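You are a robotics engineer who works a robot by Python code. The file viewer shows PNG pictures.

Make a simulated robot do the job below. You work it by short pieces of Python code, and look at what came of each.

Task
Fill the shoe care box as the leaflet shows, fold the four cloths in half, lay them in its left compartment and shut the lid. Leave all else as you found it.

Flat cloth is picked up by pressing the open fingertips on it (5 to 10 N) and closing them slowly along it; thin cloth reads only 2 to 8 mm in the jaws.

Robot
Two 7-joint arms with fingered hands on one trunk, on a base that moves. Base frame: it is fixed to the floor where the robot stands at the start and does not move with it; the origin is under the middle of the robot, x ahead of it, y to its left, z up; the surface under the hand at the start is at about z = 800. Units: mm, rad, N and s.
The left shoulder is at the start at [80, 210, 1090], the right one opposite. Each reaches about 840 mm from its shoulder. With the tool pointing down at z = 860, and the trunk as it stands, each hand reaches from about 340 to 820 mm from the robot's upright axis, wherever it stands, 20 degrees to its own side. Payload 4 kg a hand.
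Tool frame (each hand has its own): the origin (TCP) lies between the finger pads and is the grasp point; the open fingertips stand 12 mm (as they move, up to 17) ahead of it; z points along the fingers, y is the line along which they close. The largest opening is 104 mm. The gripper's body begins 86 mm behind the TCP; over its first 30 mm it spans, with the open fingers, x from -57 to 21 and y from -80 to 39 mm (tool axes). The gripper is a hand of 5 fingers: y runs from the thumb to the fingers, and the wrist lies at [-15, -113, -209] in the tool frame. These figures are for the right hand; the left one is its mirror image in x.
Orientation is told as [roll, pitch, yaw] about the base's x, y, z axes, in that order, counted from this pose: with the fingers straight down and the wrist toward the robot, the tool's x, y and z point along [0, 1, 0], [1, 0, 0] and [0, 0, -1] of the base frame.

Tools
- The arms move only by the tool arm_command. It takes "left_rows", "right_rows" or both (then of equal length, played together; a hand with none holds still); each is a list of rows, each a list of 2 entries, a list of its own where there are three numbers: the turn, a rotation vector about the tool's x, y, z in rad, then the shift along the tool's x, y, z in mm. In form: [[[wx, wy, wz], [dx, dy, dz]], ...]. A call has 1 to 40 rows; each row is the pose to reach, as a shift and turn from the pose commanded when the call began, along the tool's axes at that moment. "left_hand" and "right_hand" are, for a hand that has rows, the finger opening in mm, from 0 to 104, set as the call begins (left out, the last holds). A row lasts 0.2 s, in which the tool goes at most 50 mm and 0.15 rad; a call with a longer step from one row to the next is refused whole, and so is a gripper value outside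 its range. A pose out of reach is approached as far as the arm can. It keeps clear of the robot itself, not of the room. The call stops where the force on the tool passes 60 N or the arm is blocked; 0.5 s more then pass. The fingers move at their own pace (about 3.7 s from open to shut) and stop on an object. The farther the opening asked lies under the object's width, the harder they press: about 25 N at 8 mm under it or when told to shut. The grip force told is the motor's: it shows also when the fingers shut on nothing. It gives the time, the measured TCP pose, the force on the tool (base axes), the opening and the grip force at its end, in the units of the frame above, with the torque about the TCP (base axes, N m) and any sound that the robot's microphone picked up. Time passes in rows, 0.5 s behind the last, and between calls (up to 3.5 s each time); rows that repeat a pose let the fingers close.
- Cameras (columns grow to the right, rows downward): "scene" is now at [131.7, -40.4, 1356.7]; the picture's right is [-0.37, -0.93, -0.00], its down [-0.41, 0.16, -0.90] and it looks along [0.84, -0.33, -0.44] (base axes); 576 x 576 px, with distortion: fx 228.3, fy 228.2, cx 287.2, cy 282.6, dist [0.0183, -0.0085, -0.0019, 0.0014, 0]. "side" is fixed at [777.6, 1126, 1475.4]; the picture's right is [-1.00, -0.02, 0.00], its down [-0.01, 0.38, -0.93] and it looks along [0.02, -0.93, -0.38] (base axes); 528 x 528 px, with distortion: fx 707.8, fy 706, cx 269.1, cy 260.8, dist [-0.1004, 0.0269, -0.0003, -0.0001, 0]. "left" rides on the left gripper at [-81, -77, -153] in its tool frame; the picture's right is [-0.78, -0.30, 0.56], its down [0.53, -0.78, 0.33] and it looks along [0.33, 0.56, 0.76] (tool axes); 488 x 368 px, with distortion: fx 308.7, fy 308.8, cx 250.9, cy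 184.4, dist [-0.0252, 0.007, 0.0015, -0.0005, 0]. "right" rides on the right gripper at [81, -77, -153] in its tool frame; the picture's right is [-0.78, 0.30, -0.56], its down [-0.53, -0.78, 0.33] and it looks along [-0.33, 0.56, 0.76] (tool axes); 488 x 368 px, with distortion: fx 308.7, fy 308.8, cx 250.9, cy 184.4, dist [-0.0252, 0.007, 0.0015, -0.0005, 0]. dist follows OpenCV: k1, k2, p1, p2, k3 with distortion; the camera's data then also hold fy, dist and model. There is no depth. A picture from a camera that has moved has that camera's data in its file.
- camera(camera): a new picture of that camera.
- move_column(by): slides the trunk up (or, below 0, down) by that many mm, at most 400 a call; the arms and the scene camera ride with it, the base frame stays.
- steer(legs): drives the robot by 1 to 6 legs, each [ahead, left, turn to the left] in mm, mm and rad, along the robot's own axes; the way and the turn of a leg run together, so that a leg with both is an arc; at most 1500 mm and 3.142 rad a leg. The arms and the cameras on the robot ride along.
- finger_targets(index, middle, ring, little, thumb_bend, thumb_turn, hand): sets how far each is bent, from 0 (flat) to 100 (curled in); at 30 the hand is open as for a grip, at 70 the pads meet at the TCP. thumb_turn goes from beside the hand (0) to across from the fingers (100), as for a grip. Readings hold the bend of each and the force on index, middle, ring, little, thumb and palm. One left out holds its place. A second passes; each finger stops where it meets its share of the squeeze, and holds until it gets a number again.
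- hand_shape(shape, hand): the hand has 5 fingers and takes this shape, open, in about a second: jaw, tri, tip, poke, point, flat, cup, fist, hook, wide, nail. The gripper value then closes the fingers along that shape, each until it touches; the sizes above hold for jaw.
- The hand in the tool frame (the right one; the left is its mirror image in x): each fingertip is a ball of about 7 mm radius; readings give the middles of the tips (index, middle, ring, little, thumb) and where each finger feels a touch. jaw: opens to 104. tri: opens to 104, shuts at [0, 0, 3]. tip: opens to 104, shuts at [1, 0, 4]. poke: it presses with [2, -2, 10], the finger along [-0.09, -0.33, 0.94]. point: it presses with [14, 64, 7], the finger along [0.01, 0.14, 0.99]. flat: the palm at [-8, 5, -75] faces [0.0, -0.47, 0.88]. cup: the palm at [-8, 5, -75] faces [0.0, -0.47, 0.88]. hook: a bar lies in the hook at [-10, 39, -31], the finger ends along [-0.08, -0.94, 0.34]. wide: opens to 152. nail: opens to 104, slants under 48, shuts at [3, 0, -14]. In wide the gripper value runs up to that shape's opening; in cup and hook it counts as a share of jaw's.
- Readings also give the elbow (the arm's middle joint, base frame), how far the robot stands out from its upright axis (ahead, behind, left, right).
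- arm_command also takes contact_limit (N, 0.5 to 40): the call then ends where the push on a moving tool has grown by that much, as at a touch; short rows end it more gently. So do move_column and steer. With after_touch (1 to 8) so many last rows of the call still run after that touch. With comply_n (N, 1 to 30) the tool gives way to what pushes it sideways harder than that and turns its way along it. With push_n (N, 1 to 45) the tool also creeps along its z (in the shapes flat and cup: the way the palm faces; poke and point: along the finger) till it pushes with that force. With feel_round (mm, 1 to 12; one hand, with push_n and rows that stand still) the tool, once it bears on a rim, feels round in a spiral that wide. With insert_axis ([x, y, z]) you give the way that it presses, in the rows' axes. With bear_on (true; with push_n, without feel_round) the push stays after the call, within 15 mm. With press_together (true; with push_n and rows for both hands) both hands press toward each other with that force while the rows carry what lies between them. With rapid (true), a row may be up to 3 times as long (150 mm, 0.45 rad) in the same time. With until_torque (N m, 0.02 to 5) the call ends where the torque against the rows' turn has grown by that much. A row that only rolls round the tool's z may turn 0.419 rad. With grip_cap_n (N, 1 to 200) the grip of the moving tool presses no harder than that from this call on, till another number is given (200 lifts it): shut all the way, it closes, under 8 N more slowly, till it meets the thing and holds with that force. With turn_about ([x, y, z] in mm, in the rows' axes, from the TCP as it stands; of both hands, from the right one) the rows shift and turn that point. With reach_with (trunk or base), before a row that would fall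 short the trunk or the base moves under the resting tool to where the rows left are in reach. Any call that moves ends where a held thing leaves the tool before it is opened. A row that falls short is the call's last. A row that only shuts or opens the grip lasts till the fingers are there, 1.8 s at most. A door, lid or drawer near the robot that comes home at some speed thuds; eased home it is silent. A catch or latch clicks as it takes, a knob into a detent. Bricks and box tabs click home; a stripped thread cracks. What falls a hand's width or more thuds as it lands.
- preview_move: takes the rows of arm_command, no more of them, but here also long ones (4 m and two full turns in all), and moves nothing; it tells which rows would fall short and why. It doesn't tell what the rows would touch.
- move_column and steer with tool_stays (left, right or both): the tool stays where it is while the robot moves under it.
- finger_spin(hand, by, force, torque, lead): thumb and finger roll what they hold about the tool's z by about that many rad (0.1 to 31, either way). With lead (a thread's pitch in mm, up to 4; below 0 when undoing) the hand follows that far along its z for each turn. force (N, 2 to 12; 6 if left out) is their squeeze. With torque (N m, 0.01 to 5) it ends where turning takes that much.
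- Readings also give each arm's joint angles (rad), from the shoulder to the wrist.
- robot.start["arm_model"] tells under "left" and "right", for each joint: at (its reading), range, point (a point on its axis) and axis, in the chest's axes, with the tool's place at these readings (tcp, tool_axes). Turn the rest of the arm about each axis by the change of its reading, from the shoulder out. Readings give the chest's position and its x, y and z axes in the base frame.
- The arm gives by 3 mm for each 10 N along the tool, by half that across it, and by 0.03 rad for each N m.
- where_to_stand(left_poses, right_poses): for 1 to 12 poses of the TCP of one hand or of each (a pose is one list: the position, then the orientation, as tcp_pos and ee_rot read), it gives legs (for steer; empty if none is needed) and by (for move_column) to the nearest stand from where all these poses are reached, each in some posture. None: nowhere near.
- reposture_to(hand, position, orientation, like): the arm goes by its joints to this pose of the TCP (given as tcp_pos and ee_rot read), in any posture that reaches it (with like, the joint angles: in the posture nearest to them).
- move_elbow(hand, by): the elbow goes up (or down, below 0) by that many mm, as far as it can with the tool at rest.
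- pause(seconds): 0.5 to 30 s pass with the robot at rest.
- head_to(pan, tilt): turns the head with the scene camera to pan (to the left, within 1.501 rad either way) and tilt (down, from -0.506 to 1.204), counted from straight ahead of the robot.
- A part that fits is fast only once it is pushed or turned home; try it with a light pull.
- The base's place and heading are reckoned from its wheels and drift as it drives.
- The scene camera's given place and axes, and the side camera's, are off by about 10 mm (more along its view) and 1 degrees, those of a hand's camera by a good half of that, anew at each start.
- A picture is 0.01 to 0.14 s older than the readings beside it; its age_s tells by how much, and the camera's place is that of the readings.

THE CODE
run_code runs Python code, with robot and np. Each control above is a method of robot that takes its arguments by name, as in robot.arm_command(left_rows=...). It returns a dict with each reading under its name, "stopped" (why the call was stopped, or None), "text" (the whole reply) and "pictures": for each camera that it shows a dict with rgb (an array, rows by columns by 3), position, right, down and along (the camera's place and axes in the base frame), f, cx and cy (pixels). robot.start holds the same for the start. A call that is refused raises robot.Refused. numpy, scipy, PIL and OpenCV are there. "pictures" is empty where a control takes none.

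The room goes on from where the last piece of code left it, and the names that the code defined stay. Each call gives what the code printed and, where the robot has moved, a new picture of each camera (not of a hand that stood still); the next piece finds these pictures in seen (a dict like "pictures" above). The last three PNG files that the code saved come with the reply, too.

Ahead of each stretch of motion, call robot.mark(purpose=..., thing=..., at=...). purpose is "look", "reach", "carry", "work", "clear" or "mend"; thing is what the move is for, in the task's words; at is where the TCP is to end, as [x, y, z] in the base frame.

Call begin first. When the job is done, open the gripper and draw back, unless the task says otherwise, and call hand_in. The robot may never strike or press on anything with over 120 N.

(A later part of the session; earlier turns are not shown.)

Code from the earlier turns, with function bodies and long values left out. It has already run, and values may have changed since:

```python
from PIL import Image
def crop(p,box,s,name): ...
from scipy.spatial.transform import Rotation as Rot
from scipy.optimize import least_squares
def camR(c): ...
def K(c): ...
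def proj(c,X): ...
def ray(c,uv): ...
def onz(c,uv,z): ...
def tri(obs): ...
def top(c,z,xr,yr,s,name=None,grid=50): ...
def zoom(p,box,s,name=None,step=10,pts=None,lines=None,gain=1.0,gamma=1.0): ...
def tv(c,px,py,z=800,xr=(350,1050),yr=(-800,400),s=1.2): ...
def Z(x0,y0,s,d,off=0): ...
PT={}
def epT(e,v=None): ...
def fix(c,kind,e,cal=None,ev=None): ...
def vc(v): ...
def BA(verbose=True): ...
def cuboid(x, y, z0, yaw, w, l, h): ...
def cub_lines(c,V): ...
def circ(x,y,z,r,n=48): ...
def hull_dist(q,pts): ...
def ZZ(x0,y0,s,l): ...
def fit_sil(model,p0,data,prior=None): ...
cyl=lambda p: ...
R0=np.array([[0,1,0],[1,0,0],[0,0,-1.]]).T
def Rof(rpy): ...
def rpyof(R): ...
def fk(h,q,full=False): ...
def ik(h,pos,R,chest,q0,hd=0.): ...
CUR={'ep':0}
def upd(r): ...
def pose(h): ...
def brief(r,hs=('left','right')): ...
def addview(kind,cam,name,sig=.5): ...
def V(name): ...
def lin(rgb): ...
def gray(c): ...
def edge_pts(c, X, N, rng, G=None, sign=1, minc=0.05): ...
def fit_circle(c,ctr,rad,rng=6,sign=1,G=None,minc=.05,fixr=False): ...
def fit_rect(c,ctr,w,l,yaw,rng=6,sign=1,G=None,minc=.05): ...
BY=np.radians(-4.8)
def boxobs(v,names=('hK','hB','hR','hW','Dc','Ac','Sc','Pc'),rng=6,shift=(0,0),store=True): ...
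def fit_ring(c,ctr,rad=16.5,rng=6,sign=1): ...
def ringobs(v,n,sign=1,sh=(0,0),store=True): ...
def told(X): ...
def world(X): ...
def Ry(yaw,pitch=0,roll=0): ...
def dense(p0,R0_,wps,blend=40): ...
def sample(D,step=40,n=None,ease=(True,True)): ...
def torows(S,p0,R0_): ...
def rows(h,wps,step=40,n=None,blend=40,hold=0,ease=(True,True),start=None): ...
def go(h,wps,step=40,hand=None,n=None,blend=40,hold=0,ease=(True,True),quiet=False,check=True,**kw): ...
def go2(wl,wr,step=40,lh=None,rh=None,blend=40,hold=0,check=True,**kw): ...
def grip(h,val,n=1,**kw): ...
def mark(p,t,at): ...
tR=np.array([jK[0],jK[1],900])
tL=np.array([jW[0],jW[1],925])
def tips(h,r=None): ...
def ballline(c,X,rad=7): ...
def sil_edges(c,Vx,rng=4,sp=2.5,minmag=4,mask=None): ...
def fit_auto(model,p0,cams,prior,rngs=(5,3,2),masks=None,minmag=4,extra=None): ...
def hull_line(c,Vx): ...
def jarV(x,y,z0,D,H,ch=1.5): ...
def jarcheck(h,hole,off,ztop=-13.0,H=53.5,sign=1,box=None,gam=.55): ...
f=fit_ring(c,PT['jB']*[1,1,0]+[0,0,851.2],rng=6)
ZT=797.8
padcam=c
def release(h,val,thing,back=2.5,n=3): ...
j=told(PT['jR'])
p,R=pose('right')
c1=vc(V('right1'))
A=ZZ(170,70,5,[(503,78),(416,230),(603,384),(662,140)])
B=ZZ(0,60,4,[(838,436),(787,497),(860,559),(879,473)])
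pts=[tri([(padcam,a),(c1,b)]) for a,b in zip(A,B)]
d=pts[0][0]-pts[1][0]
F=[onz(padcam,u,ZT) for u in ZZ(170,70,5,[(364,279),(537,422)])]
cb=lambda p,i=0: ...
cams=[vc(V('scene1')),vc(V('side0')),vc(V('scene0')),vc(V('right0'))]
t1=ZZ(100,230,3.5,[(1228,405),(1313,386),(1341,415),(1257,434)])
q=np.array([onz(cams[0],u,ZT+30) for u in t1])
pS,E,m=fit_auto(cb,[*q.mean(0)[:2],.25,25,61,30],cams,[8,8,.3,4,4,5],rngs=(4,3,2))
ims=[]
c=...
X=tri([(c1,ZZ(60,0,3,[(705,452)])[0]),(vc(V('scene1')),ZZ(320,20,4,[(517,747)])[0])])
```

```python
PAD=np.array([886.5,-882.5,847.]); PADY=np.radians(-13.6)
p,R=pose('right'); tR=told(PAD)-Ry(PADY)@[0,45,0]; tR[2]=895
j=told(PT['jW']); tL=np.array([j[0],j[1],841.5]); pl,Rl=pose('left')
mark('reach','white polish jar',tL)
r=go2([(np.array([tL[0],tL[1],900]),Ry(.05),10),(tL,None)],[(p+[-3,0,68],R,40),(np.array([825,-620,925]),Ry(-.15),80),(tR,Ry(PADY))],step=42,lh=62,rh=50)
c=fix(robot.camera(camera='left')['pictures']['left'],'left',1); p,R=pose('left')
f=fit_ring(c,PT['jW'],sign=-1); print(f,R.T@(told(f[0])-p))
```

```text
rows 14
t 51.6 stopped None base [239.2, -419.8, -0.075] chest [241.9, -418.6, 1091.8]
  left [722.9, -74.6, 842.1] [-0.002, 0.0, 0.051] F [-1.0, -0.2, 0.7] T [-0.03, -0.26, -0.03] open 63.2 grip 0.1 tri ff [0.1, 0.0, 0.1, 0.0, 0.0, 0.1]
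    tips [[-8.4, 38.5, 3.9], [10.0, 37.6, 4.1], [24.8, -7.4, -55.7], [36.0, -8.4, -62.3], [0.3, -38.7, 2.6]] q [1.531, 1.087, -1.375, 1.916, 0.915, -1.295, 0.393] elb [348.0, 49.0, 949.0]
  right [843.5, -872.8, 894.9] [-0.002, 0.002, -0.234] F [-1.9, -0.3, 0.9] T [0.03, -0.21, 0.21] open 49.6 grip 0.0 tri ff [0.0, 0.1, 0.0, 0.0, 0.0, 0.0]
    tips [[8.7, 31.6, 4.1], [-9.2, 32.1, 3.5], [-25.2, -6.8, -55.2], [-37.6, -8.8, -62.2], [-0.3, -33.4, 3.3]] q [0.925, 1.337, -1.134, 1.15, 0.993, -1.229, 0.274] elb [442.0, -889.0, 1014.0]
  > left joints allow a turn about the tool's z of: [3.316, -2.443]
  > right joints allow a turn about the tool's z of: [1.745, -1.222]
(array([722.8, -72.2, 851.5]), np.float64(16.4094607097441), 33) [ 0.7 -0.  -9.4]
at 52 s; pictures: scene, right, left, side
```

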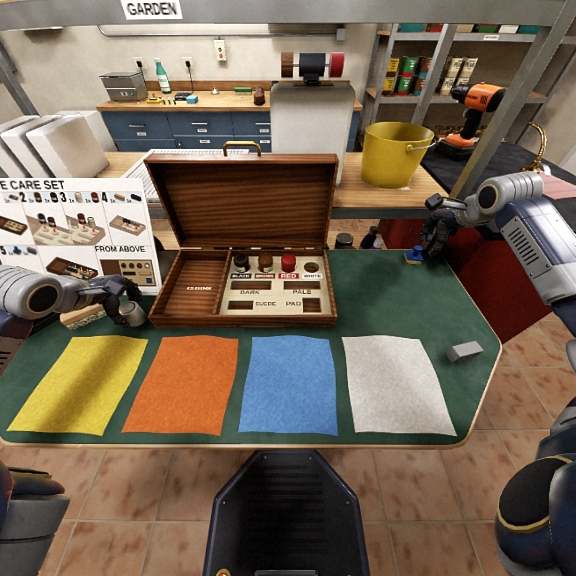

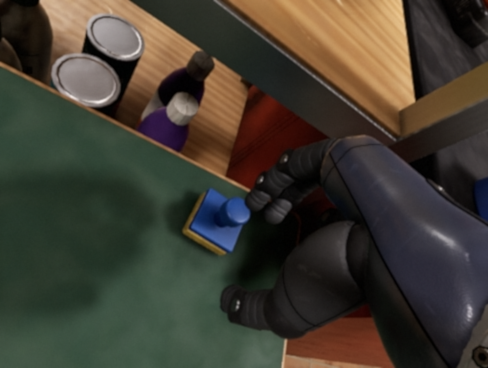

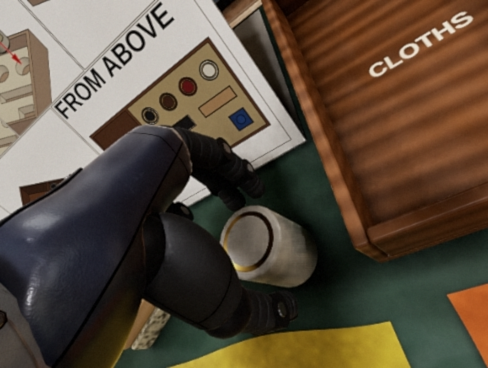

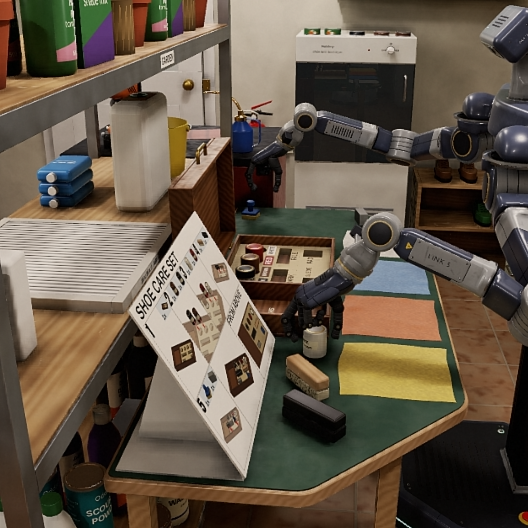

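```python
padcam3=fix(seen['right'],'right',1)
r=grip('left',30,grip_cap_n=15)
assert 32<r['left_opening']<41
off=np.array([.3,0,0]); Rt=Ry(-.1); t=told(PT['hW'])-Rt@off+[-1,0,0]; t[2]=877
p,R=pose('left')
mark('carry','white polish jar',[t[0],t[1],851])
r=go('left',[(np.array([p[0],p[1],920]),R,35),(np.array([790,-420,920]),Ry(-.06),80),(np.array([t[0]-6,t[1]+4,916]),Rt,30),(t,None)],step=42)
seen['left']=robot.camera(camera='left')['pictures']['left']; seen['side']=robot.camera(camera='side')['pictures']['side']
o,bot=jarcheck('left','hW',off,ztop=-9.4,sign=-1,gam=.8)
```

```text
t 52.9 stopped None base [239.2, -419.8, -0.075] chest [242.0, -418.6, 1091.8]
  left [722.9, -74.5, 841.7] [-0.002, 0.002, 0.051] F [-0.8, -0.1, 1.2] T [-0.03, -0.19, -0.03] open 36.6 grip 15.1 tri ff [6.4, 7.0, 0.0, 0.1, 13.6, 0.0]
    tips [[-9.1, 24.0, 4.5], [9.1, 24.7, 4.0], [25.0, -6.9, -60.2], [35.2, -6.2, -66.3], [0.4, -27.9, 3.0]] q [1.531, 1.086, -1.375, 1.916, 0.915, -1.295, 0.393] elb [348.0, 49.0, 949.0]
  > left_touch: [[-7.1, 18.8, 4.3], [8.2, 20.2, 3.7], -, -, [-0.4, -22.6, 2.6]]
  > left joints allow a turn about the tool's z of: [3.316, -2.443]
rows 17
t 57.6 stopped None base [239.2, -419.8, -0.075] chest [242.9, -420.3, 1091.0]
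  left [850.1, -547.1, 874.9] [0.005, -0.002, -0.101] F [-1.0, -1.0, -0.6] T [0.06, -0.23, 0.01] open 36.0 grip 14.7 tri ff [7.4, 7.1, 0.0, 0.0, 14.1, 0.0]
    tips [[-9.8, 22.8, 4.0], [9.1, 24.7, 4.0], [24.9, -4.3, -66.3], [37.4, -4.6, -71.0], [-0.6, -27.9, 3.3]] q [-0.07, 1.429, -1.34, 1.033, 0.761, -1.372, 1.072] elb [632.0, -241.0, 1044.0]
  > left_touch: [[-6.8, 18.2, 4.2], [8.1, 19.5, 4.8], -, -, [-0.8, -22.7, 3.5]]
  > left joints allow a turn about the tool's z of: [1.571, -1.047]
ring in tool [ 0.4  0.6 -9.4] 16.1 41 ring-hole [-1.6  0.4]
bottom-hole [-1.5  0.7  5.8]
at 58 s; pictures: scene, left, side, a.png, b.png
```

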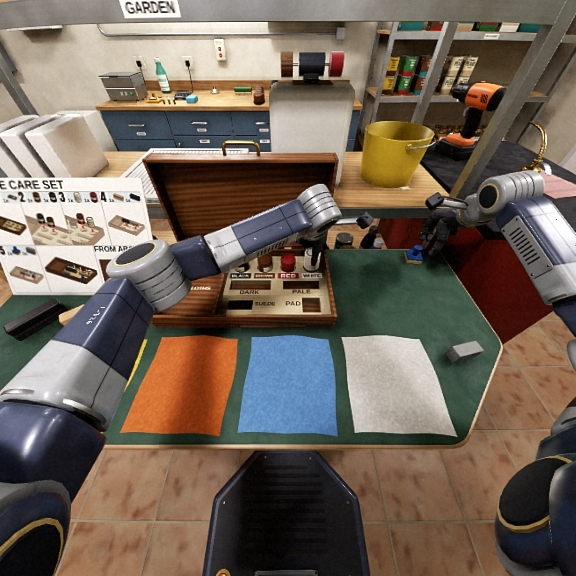

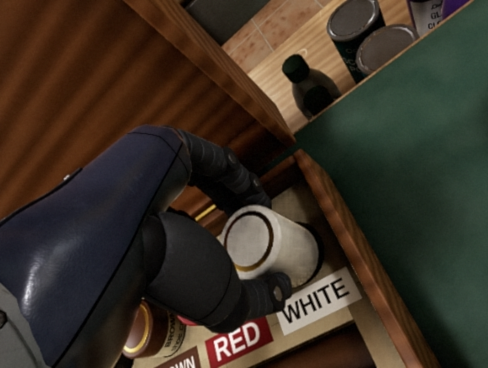

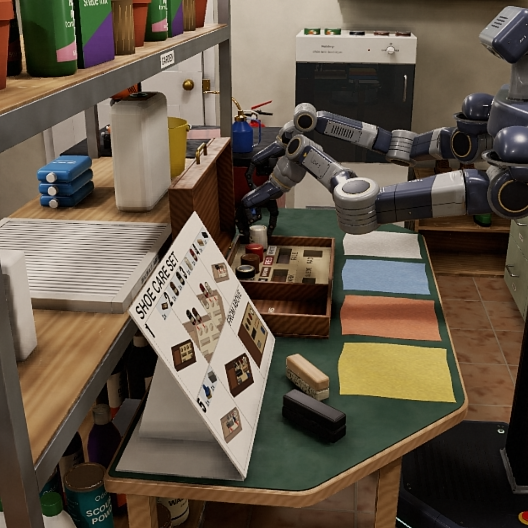

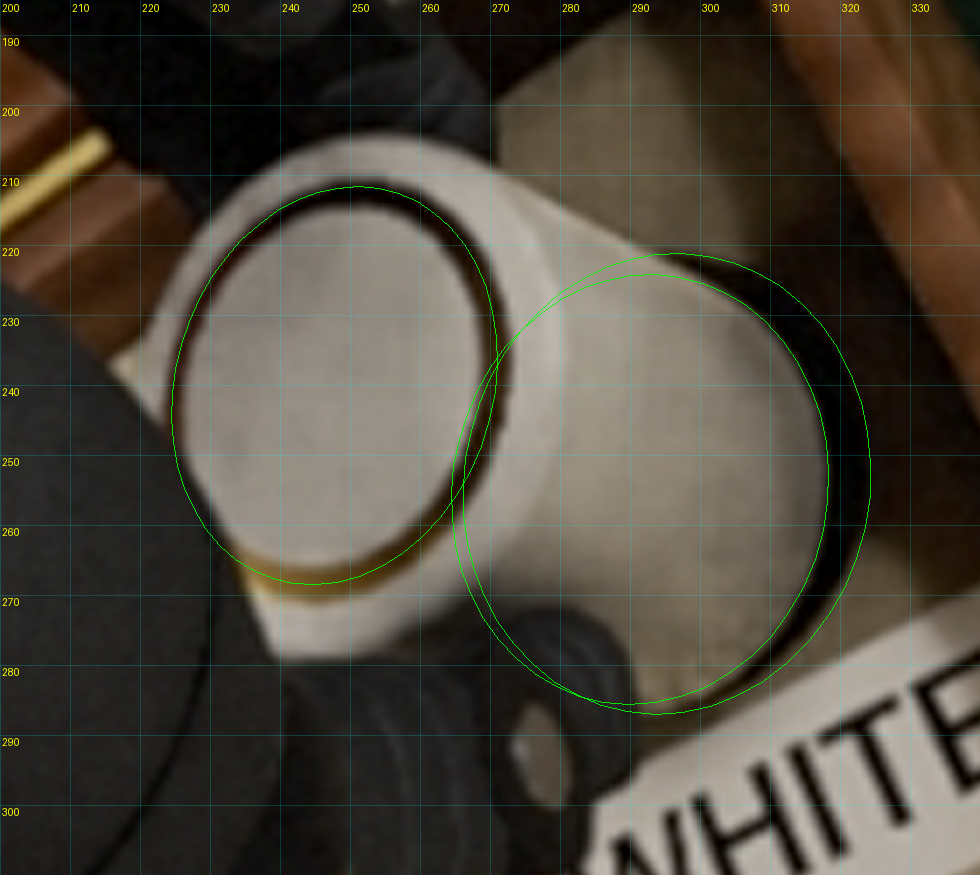

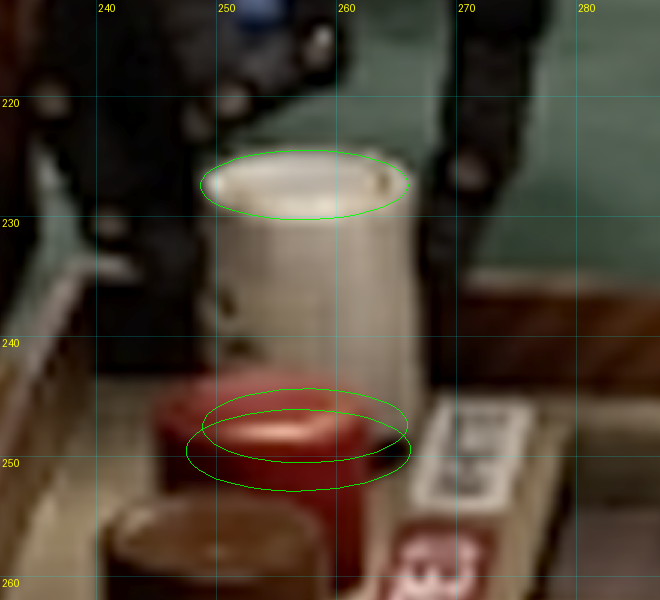

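```python
p,R=pose('left'); t=p+[1.5,-.5,0]
r=go('left',[(np.array([t[0],t[1],872.5]),Ry(-.1),2),(np.array([t[0],t[1],845]),None)],step=8,contact_limit=7)
if r['left_tcp_pos'][2]<853.5:
    r=release('left',47,'white polish jar',back=3)
cams=[vc(V(n)) for n in ('left0','side0','scene0','scene0b')]
def brushV(p,i=0,ch=2.):
    x,y,a,w,l,h=p
    return np.vstack([cuboid(x,y,ZT,a,w,l,h-ch),cuboid(x,y,ZT,a,w-2*ch,l-2*ch,h)])
def showfit(cams,E,Vx,ctr,hw,hh,s,name,gamma=.7):
    ims=[]
    for c,e in zip(cams,E):
        u=proj(c,ctr); ims.append(np.array(zoom(c,(int(u[0])-hw,int(u[1])-hh,int(u[0])+hw,int(u[1])+hh),s,pts=e if len(e) else None,lines=cub_lines(c,Vx),gamma=gamma)))
    if len(ims)%2: ims.append(ims[0]*0)
    Image.fromarray(np.vstack([np.hstack(ims[i:i+2]) for i in range(0,len(ims),2)])).save(name)
pA,E,m=fit_auto(brushV,[741,46,.545,27,100,40],cams,[5,5,.1,3,3,4],rngs=(3,2,2)); print('pale',pA,np.degrees(pA[2]),m); showfit(cams,E,cb(pA),[*pA[:2],818],36,32,8,'a.png')
pD,E,m=fit_auto(brushV,[733,161,.842,30,109,40],cams,[5,5,.1,3,3,4],rngs=(3,2,2),minmag=2); print('dark',pD,np.degrees(pD[2]),m); showfit(cams,E,cb(pD),[*pD[:2],818],36,32,8,'b.png',.55)
```

```text
rows 7
t 59.7 stopped stopped in row 7 (left hand): the force on the tool changed by as much as was asked; the commanded pose now lies on the row's line, as far along as the tool got base [239.2, -419.8, -0.075] chest [242.7, -420.2, 1092.6]
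  left [852.1, -547.8, 851.5] [-0.002, -0.002, -0.099] F [-1.0, -0.7, 1.2] T [0.19, -0.25, -0.05] open 36.2 grip 14.5 tri ff [7.8, 7.8, 0.1, 0.0, 14.8, 0.0]
    tips [[-8.1, 22.6, 3.1], [9.1, 24.7, 4.0], [24.9, -4.3, -66.3], [37.4, -4.6, -71.0], [-0.6, -27.9, 3.3]] q [-0.07, 1.386, -1.358, 1.019, 0.735, -1.323, 1.089] elb [630.0, -240.0, 1033.0]
  > left_touch: [[-7.6, 18.7, 4.5], [7.7, 18.7, 4.3], -, -, [-1.7, -23.1, 2.6]]
  > left joints allow a turn about the tool's z of: [1.571, -0.873]
  > stopped in row 7 (left hand): the force on the tool changed by as much as was asked; the commanded pose now lies on the row's line, as far along as the tool got
t 60.8 stopped None base [239.2, -419.8, -0.075] chest [242.8, -420.3, 1092.7]
  left [848.7, -547.6, 850.6] [-0.002, 0.0, -0.101] F [0.2, -0.7, 0.9] T [0.26, -0.03, -0.14] open 44.8 grip 0.1 tri ff [0.1, 0.0, 0.1, 0.0, 0.0, 0.1]
    tips [[-9.7, 28.9, 3.6], [9.1, 29.8, 3.9], [24.9, -4.3, -66.3], [37.4, -4.6, -71.0], [-0.2, -33.4, 2.8]] q [-0.066, 1.382, -1.36, 1.035, 0.731, -1.33, 1.098] elb [629.0, -239.0, 1032.0]
  > left joints allow a turn about the tool's z of: [1.571, -1.047]
pale [740.8  46.6   0.6  25.3  98.   41.2] 31.71869579595268 0.1775567287487192
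dark [733.  162.6   0.8  31.6 107.8  39.2] 47.45415219933504 0.19043451659234734
at 61 s; pictures: scene, left, side, a.png, b.png
```

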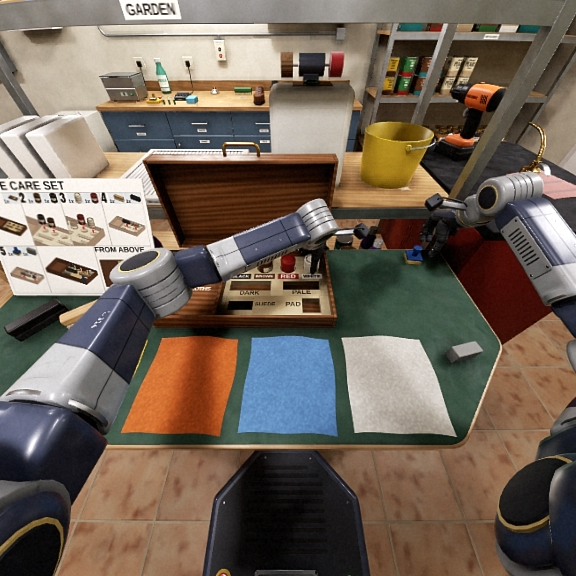

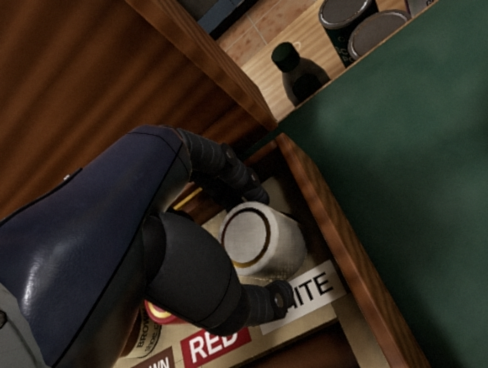

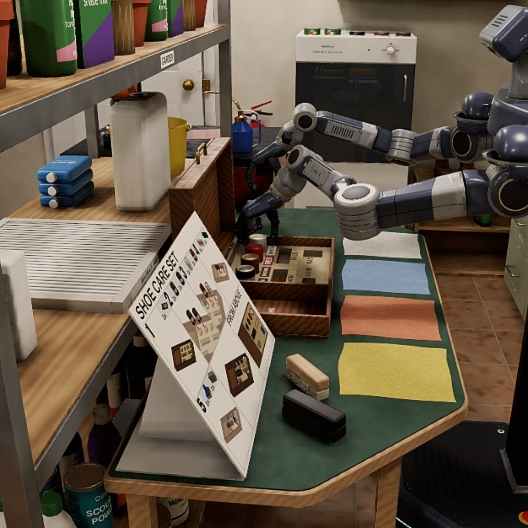

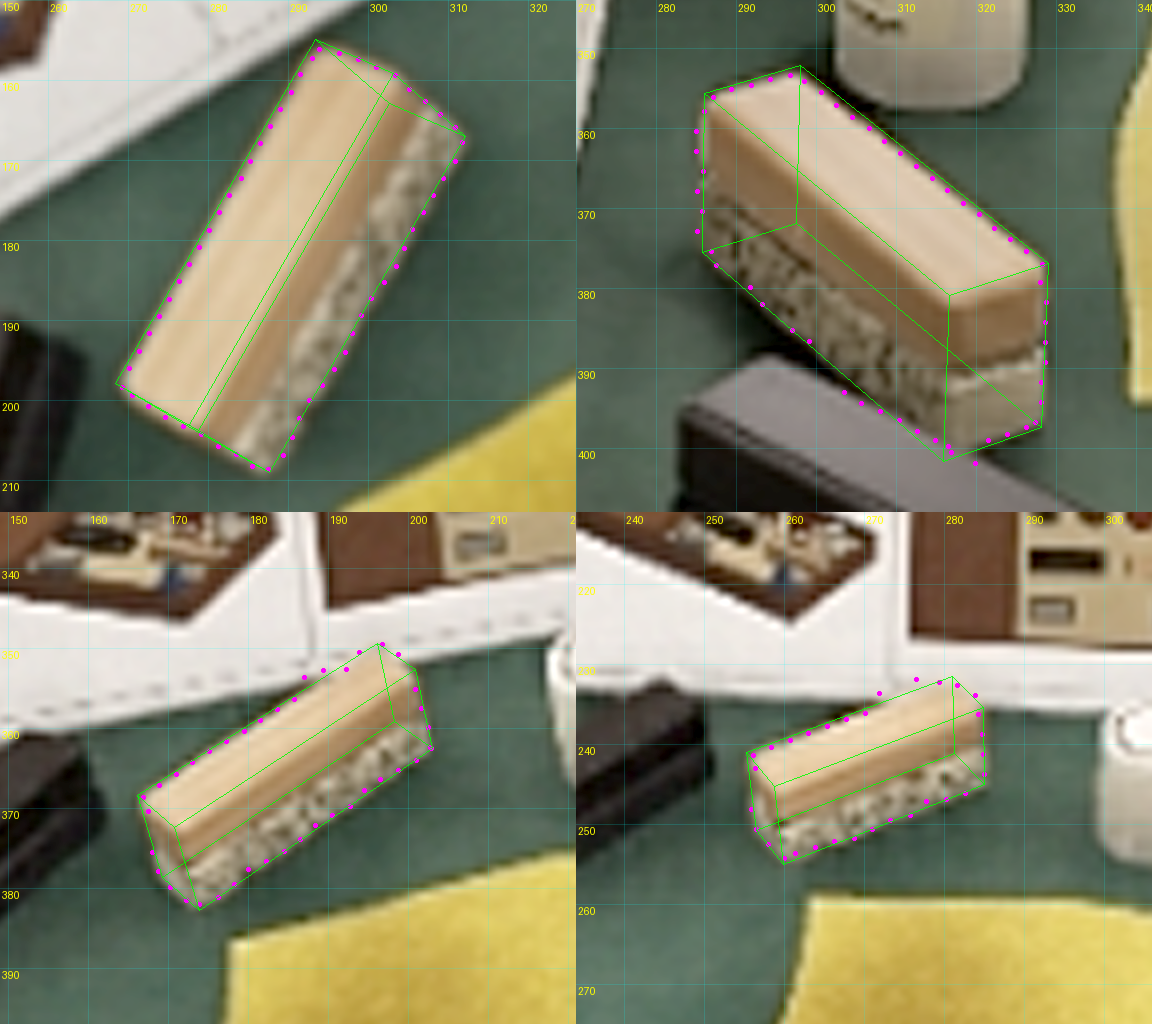

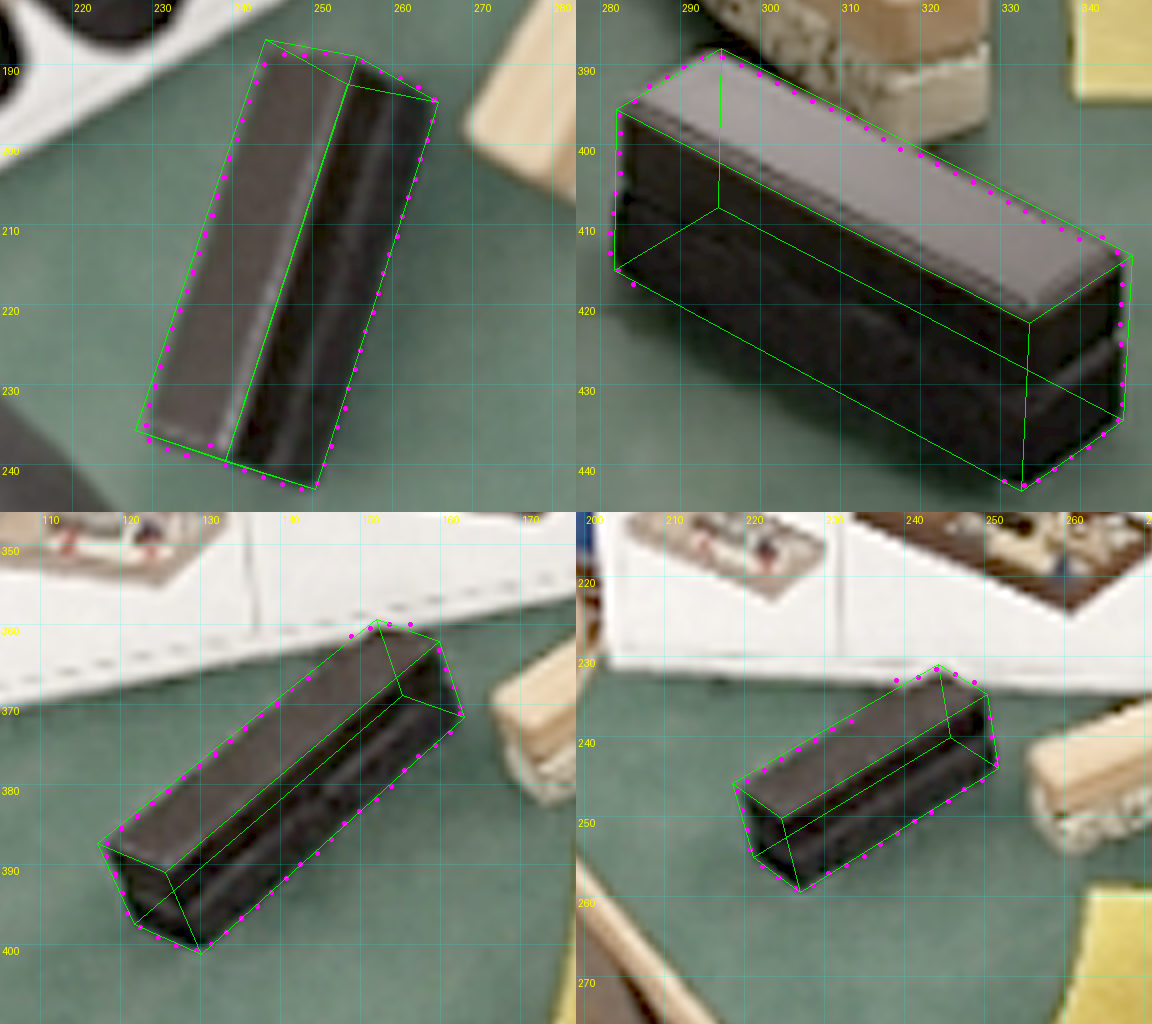

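```python
p,R=pose('left'); t=told([*pA[:2],834]); Rg=Ry(pA[2])
mark('reach','pale brush',t)
r=go('left',[(p+[-3,0,68],R,40),(np.array([t[0],t[1]-10,915]),Rg,45),(np.array([t[0],t[1],870]),Rg,20),(t,None)],step=42,hand=47)
c=fix(robot.camera(camera='left')['pictures']['left'],'left',1); p,R=pose('left')
zoom(c,(130,130,400,368),4,'a.png',lines=cub_lines(c,cb(pA)),gamma=.7,step=20)
print(R.T@(told([*pA[:2],834])-p))
```

```text
rows 20
t 65.9 stopped None base [239.2, -419.8, -0.075] chest [241.9, -418.5, 1092.8]
  left [740.8, 45.0, 834.8] [0.002, 0.002, 0.548] F [-0.2, -1.1, 1.4] T [0.02, -0.05, 0.05] open 46.6 grip 0.0 tri ff [0.0, 0.0, 0.0, 0.1, 0.1, 0.0]
    tips [[-9.1, 30.5, 3.8], [9.1, 31.1, 4.2], [24.7, -7.2, -54.8], [36.0, -7.9, -61.5], [0.5, -31.8, 2.8]] q [1.524, 1.133, -1.34, 1.682, 0.744, -1.318, 0.681] elb [351.0, 55.0, 962.0]
  > left joints allow a turn about the tool's z of: [2.443, -2.793]
[-0.1  0.1  0.8]
at 66 s; pictures: scene, left, side, a.png
```

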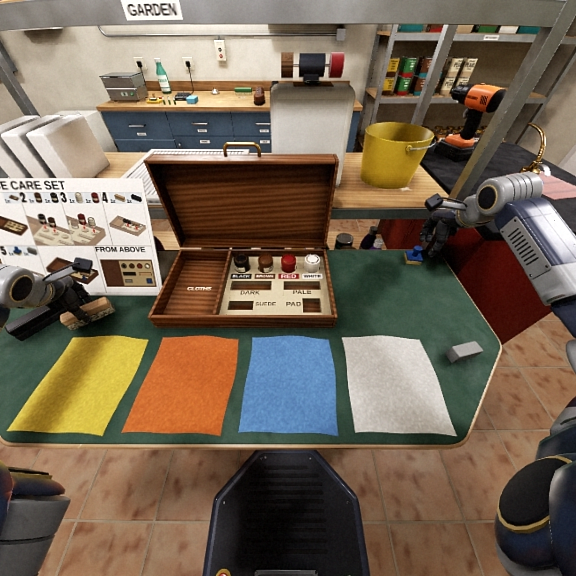

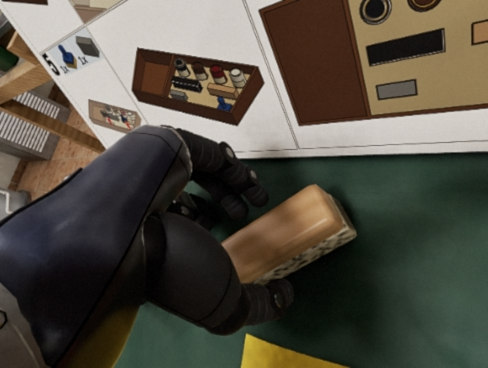

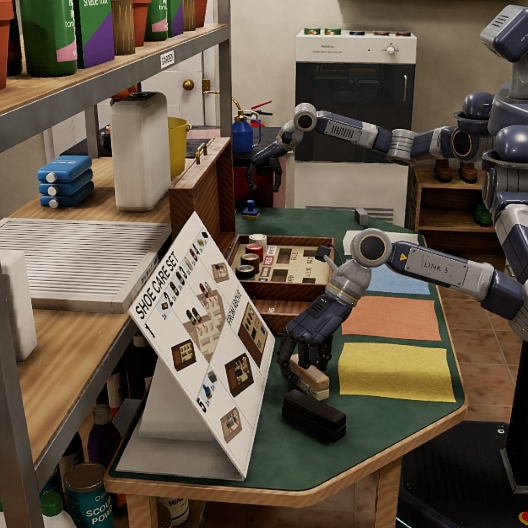

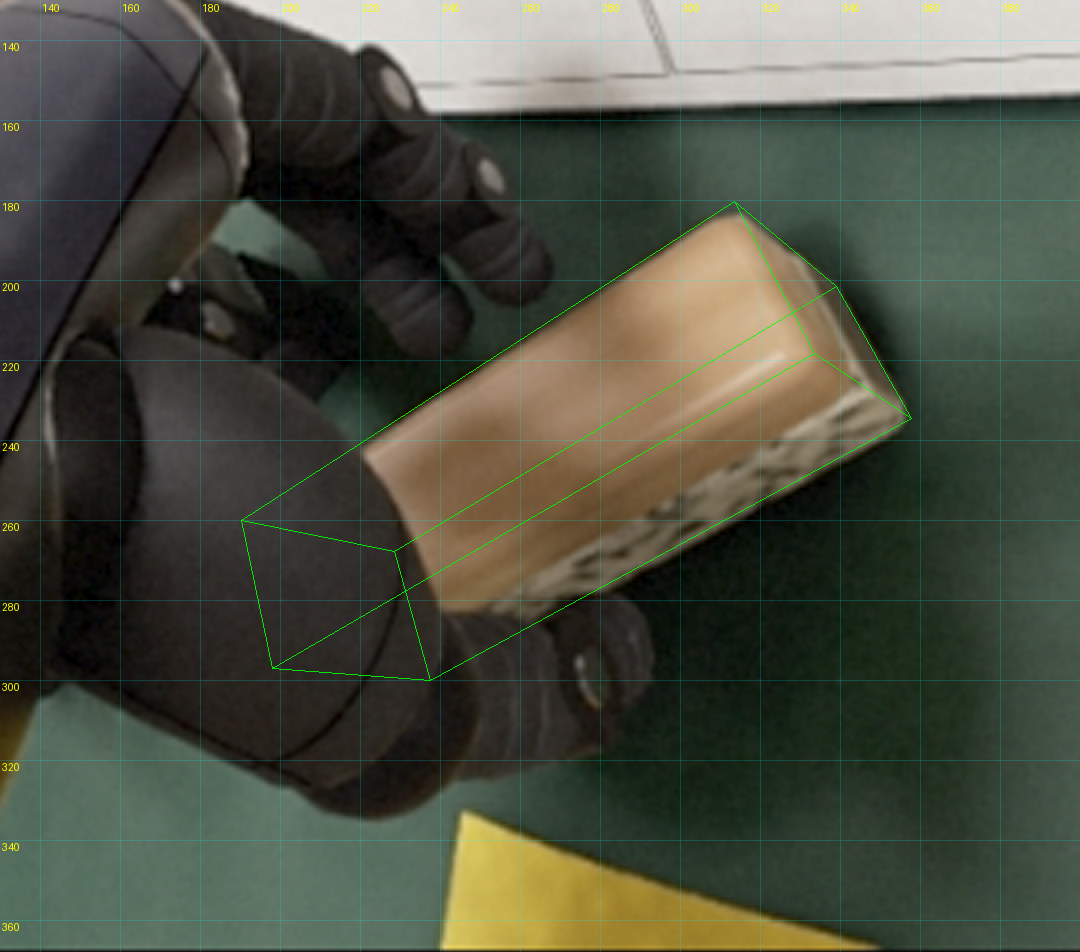

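```python
r=grip('left',12)
c=fix(robot.camera(camera='left')['pictures']['left'],'left',1); p,R=pose('left')
mk=lambda q:(q[0]>228 and q[1]<262) or (q[0]>297)
q,E,m=fit_auto(lambda q,i:brushV([*q,25.6,98.3,41.2]),pA[:3],[c],[5,5,.15],rngs=(6,3,2),masks=[mk]); print(q,np.degrees(q[2]),m)
print('in tool',R.T@(told([*q[:2],ZT])-p),'yaw rel',np.degrees(q[2]-rpyof(R)[2]))
zoom(c,(130,130,400,368),4,'a.png',lines=cub_lines(c,cb([*q,25.6,98.3,41.2])),pts=E[0],gamma=.7,step=20)
```

```text
t 67.2 stopped None base [239.2, -419.8, -0.075] chest [241.9, -418.5, 1092.8]
  left [740.8, 45.1, 834.7] [0.002, 0.002, 0.55] F [0.2, -0.9, 0.6] T [0.0, -0.05, 0.07] open 20.8 grip 15.5 tri ff [7.6, 6.8, 0.0, 0.0, 14.4, 0.0]
    tips [[-8.3, 17.7, 3.7], [8.9, 17.5, 3.8], [25.0, -7.1, -60.1], [35.4, -8.1, -66.3], [-0.3, -20.1, 2.6]] q [1.524, 1.133, -1.34, 1.682, 0.744, -1.316, 0.681] elb [351.0, 54.0, 961.0]
  > left_touch: [[-8.8, 12.9, 4.1], [9.1, 12.7, 3.9], -, -, [-0.2, -14.9, 3.4]]
  > left joints allow a turn about the tool's z of: [2.443, -2.793]
[740.3  47.8   0.6] 31.573302165474622 0.45624228928406296
in tool [ 1.1  0.3 36.9] yaw rel 0.06062343327934151
at 67 s; pictures: scene, left, side, a.png
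```

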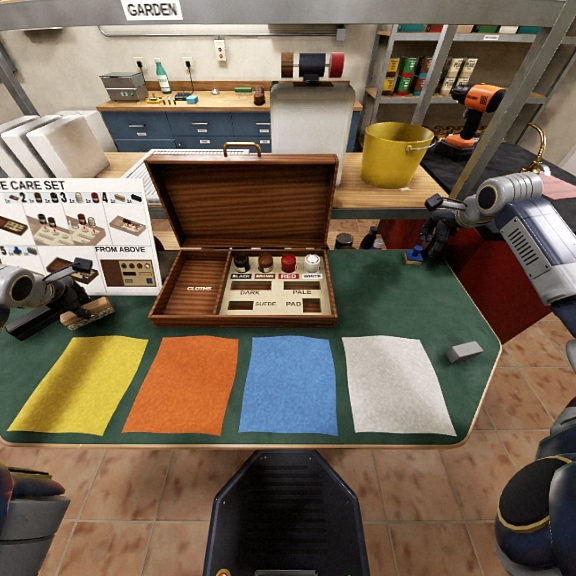

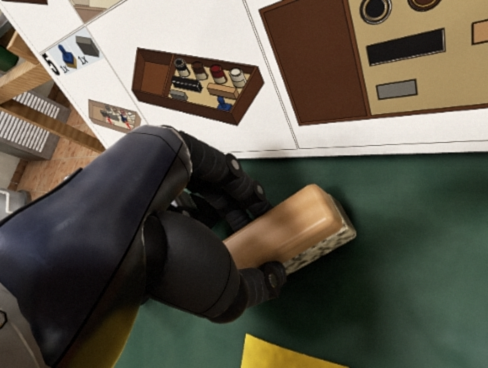

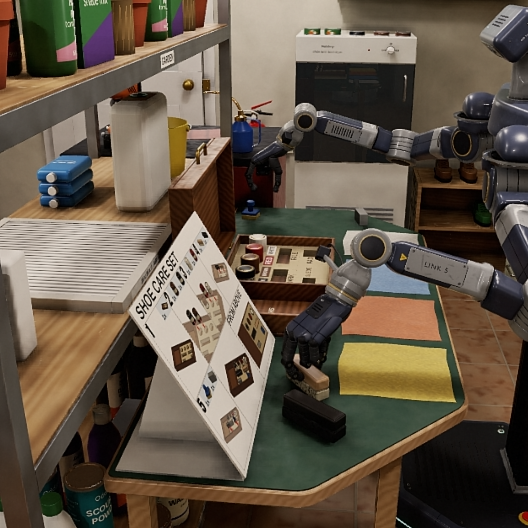

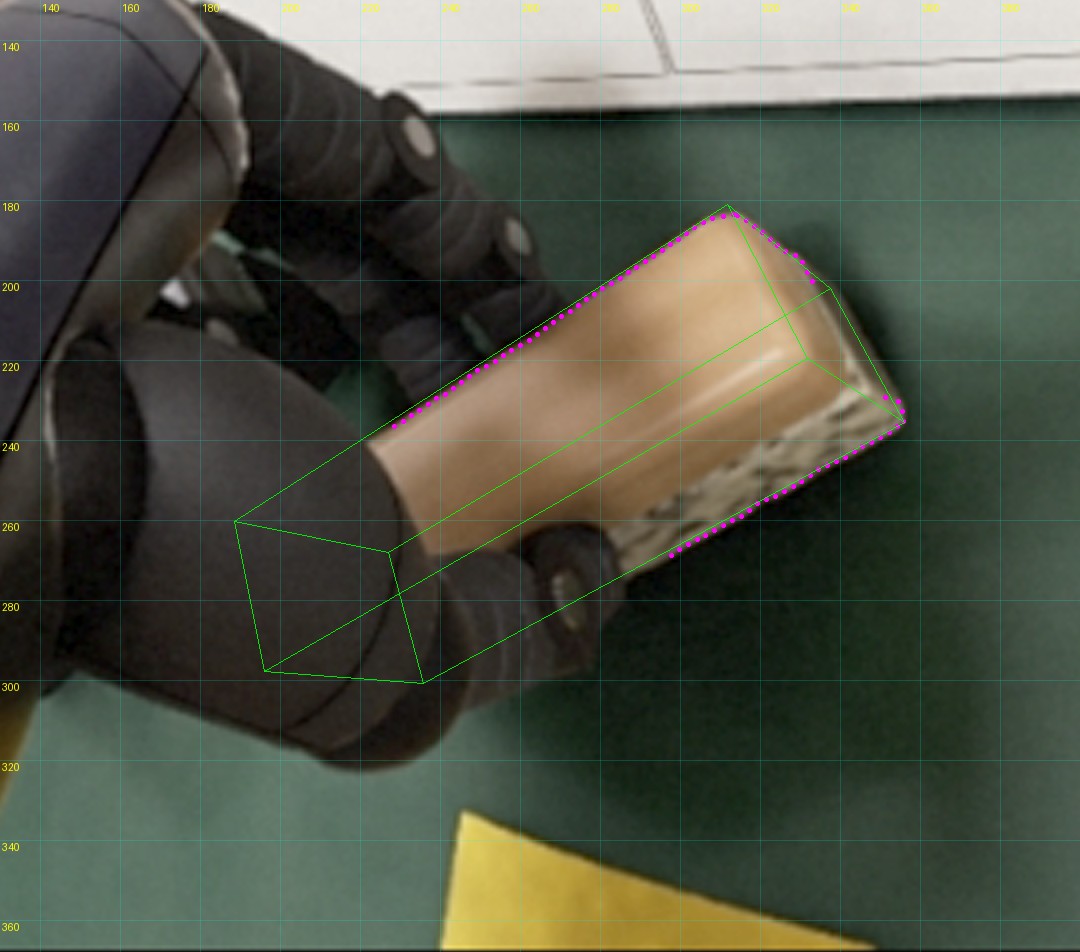

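```python
def rectline(ctr,w,l,yaw): return cuboid(ctr[0],ctr[1],ctr[2],yaw,w,l,0)[[0,1,2,3,0]]
POCK={'Dc':(35.5,114),'Ac':(31.6,104.2),'Sc':(29.3,65.2),'Pc':(47.6,47.5)}
def held(h,off,dyaw,dims):
    p,R=pose(h); Rw=R@R0.T@Rot.from_rotvec([0,0,dyaw]).as_matrix(); b=p+R@np.array(off)
    return np.array([world(x) for x in cuboid(0,0,0,0,*dims)@Rw.T+b])
def rectcheck(h,pk,off,dyaw,dims,gam=.7,box=None):
    c=fix(robot.camera(camera=h)['pictures'][h],h,CUR['ep']); Vx=held(h,off,dyaw,dims); p,R=pose(h)
    print('bottom-pocket',Vx[:4].mean(0)-PT[pk],'yaw err',np.degrees(rpyof(R)[2]+dyaw-BY))
    box=box or ((170,150,400,340) if h=='left' else (110,150,340,340))
    zoom(c,box,5,'a.png',lines=cub_lines(c,Vx)[:1]+[hull_line(c,Vx),proj(c,rectline(PT[pk],*POCK[pk],BY))],gamma=gam,step=20)
    cs=fix(robot.camera(camera='side')['pictures']['side'],'side',0); u=proj(cs,PT[pk])
    zoom(cs,(int(u[0])-28,int(u[1])-40,int(u[0])+28,int(u[1])+16),12,'b.png',gamma=gam,lines=cub_lines(cs,Vx)+[proj(cs,rectline(PT[pk],*POCK[pk],BY))])
    return c
off=np.array([.7,0,36.9]); Rt=Ry(BY); t=told(PT['Ac'])-Rt@[off[0],off[1],0]; t[2]=870
p,R=pose('left')
mark('carry','pale brush',[t[0],t[1],844])
r=go('left',[(np.array([p[0],p[1],912]),R,35),(np.array([t[0]-4,t[1]+8,910]),Rt,35),(t,None)],step=42)
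c=rectcheck('left','Ac',off,0,(25.8,98.5,41.2))
```

```text
rows 18
t 71.8 stopped None base [239.2, -419.8, -0.075] chest [242.7, -420.1, 1091.9]
  left [787.3, -509.8, 870.1] [0.003, -0.003, -0.084] F [-0.4, -0.6, 0.1] T [0.07, -0.09, 0.01] open 20.4 grip 14.6 tri ff [8.1, 7.5, 0.1, 0.0, 15.4, 0.0]
    tips [[-8.5, 16.5, 3.9], [8.9, 17.5, 3.8], [25.1, -3.9, -65.0], [37.2, -6.0, -70.5], [0.3, -21.4, 3.9]] q [0.094, 1.363, -1.367, 1.415, 0.71, -1.529, 1.236] elb [628.0, -192.0, 1026.0]
  > left_touch: [[-8.7, 12.0, 4.3], [8.5, 12.7, 4.0], -, -, [-0.4, -15.8, 3.0]]
  > left joints allow a turn about the tool's z of: [2.443, -1.571]
bottom-pocket [ 2.9 -0.   8.2] yaw err -0.012845479098915811
at 72 s; pictures: scene, left, side, a.png, b.png
```

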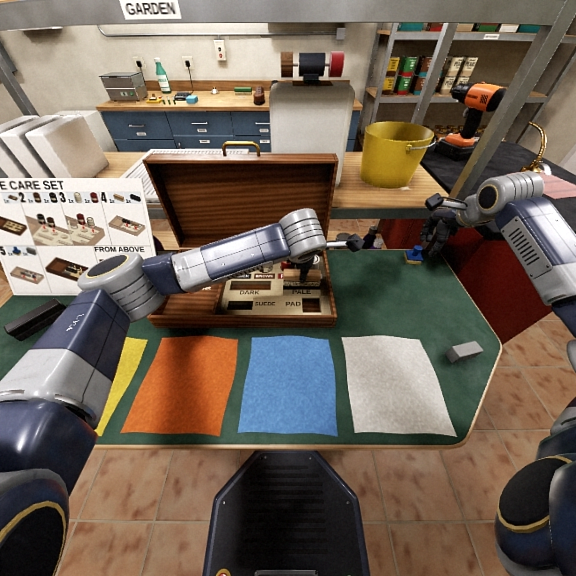

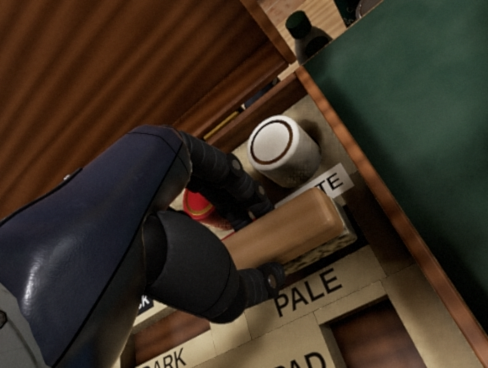

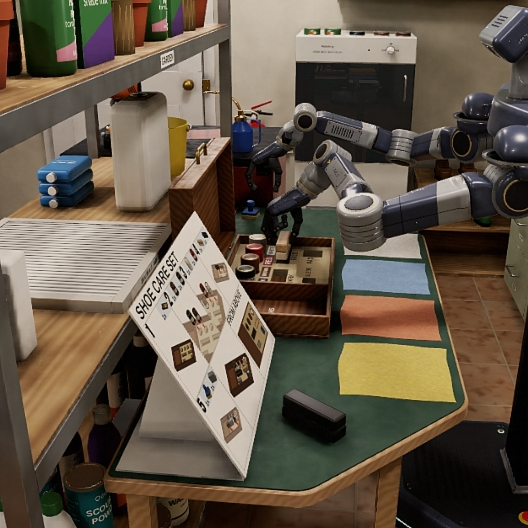

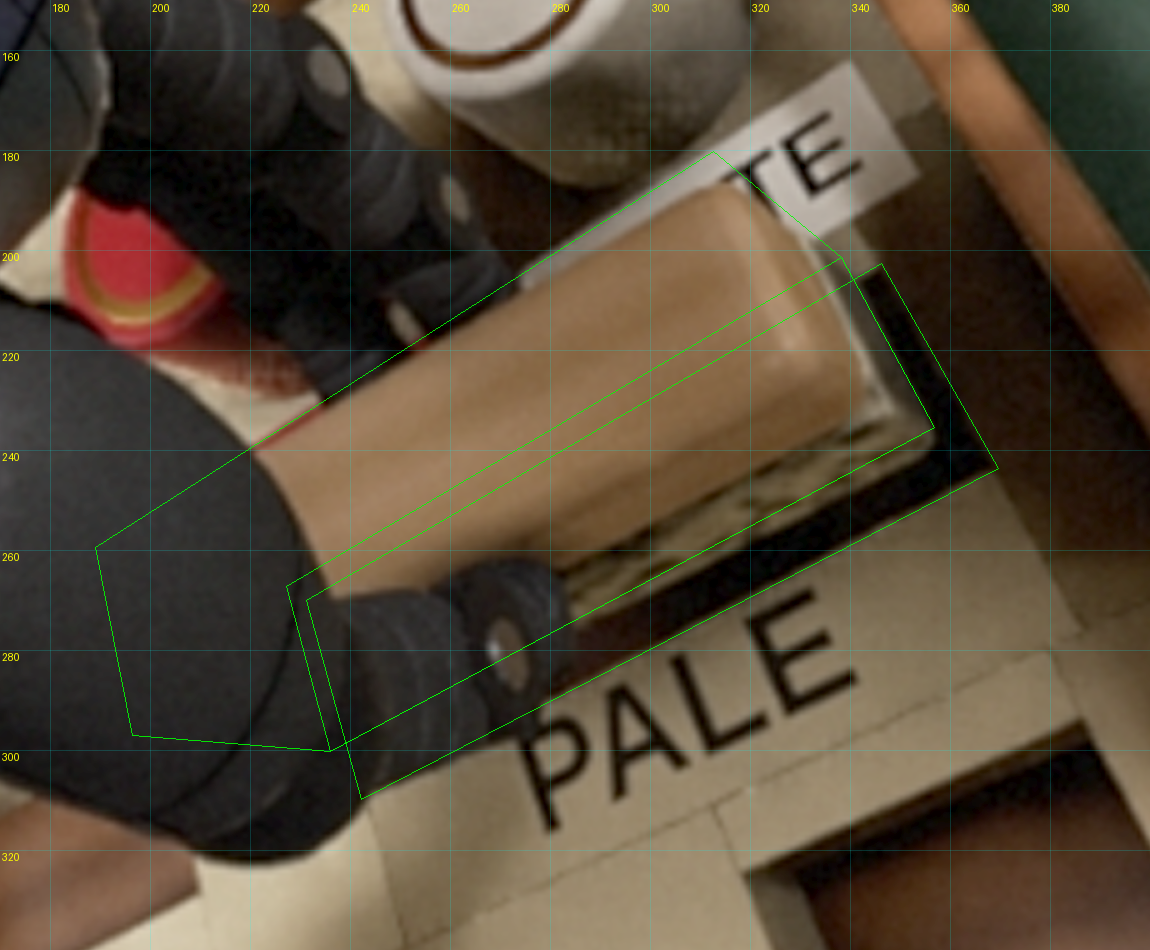

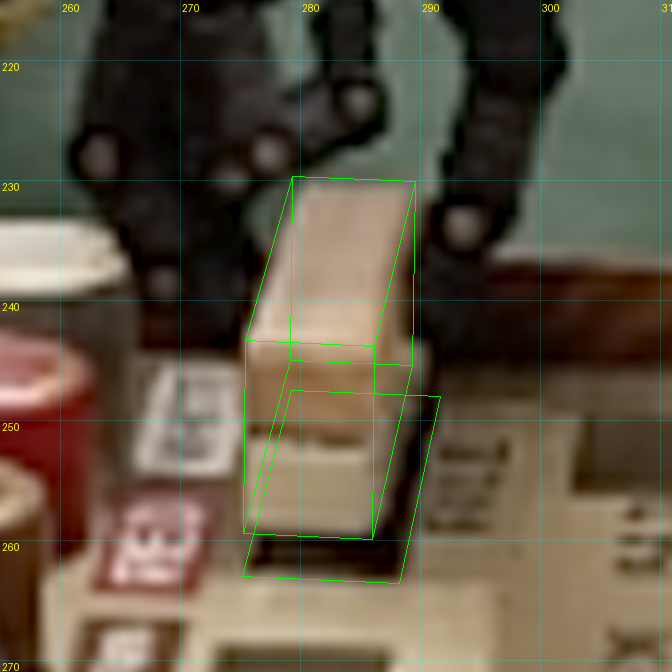

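```python
def heldV(h,off,dyaw,dims,ch=2.):
    w,l,hh=dims; return np.vstack([held(h,off,dyaw,(w,l,hh-ch)),held(h,off,dyaw,(w-2*ch,l-2*ch,hh))])
pts=ZZ(170,150,5,[(280,440),(400,364),(560,270),(680,198),(780,213),(620,612),(760,540),(900,463),(905,380)])
def fit_pts(h,c,pts,off,dims,ch=2.):
    s=least_squares(lambda q:np.concatenate([hull_dist(proj(c,heldV(h,[q[0],q[1],off[2]],q[2],dims,ch)),pts),[.3*(q[0]-off[0])]]),[off[0],off[1],0],x_scale=[1,1,.02],loss='soft_l1'); print(s.x[:2],np.degrees(s.x[2]),s.fun); return np.array([s.x[0],s.x[1],off[2]]),s.x[2]
o,dy=fit_pts('left',c,pts,off,(25.8,98.5,41.2))
print(held('left',o,dy,(25.8,98.5,41.2))[:4].mean(0)-PT['Ac'])
```

```text
[ 0.9 -0.8] -1.332152957396001 [ 0.3  0.9  0.4  0.3  0.1  1.5  1.2  0.  -0.1  0.1]
[2.1 0.3 8.2]
at 72 s; pictures: none, as the robot has not moved
```

```python
p,R=pose('left'); t=p+[-1.8,0,0]
r=go('left',[(np.array([t[0],t[1],866]),Ry(BY+.028),2),(np.array([t[0],t[1],838]),None)],step=8,contact_limit=7)
if r['left_tcp_pos'][2]<847:
    r=release('left',34,'pale brush',back=0)
```

```text
rows 7
t 74.1 stopped stopped in row 7 (left hand): the force on the tool changed by as much as was asked; the commanded pose now lies on the row's line, as far along as the tool got base [239.2, -419.8, -0.075] chest [242.5, -420.0, 1092.9]
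  left [785.1, -509.7, 844.5] [0.0, -0.005, -0.052] F [-0.9, 0.0, 1.9] T [-0.06, -0.15, -0.06] open 20.8 grip 15.0 tri ff [8.6, 6.7, 0.0, 0.0, 15.1, 0.1]
    tips [[-8.5, 16.5, 3.9], [8.9, 17.5, 3.8], [25.1, -3.9, -65.0], [37.2, -6.0, -70.5], [-0.9, -21.5, 3.2]] q [0.093, 1.318, -1.408, 1.408, 0.665, -1.503, 1.295] elb [625.0, -192.0, 1015.0]
  > left_touch: [[-8.4, 11.8, 4.2], [8.6, 12.3, 4.1], -, -, [-1.1, -16.2, 3.5]]
  > left joints allow a turn about the tool's z of: [2.443, -1.571]
  > stopped in row 7 (left hand): the force on the tool changed by as much as was asked; the commanded pose now lies on the row's line, as far along as the tool got
t 75.8 stopped None base [239.2, -419.8, -0.075] chest [242.6, -420.1, 1092.9]
  left [785.1, -509.7, 843.8] [0.0, -0.004, -0.052] F [-0.8, -0.7, 1.3] T [0.05, -0.08, -0.03] open 32.8 grip 0.0 tri ff [0.0, 0.0, 0.0, 0.0, 0.0, 0.1]
    tips [[-7.8, 24.4, 3.7], [7.9, 23.8, 3.7], [24.8, -6.8, -55.4], [37.3, -8.0, -62.6], [-0.2, -24.5, 3.7]] q [0.093, 1.318, -1.41, 1.408, 0.665, -1.503, 1.295] elb [625.0, -192.0, 1015.0]
  > left joints allow a turn about the tool's z of: [2.443, -1.571]
at 76 s; pictures: scene, left, side
```

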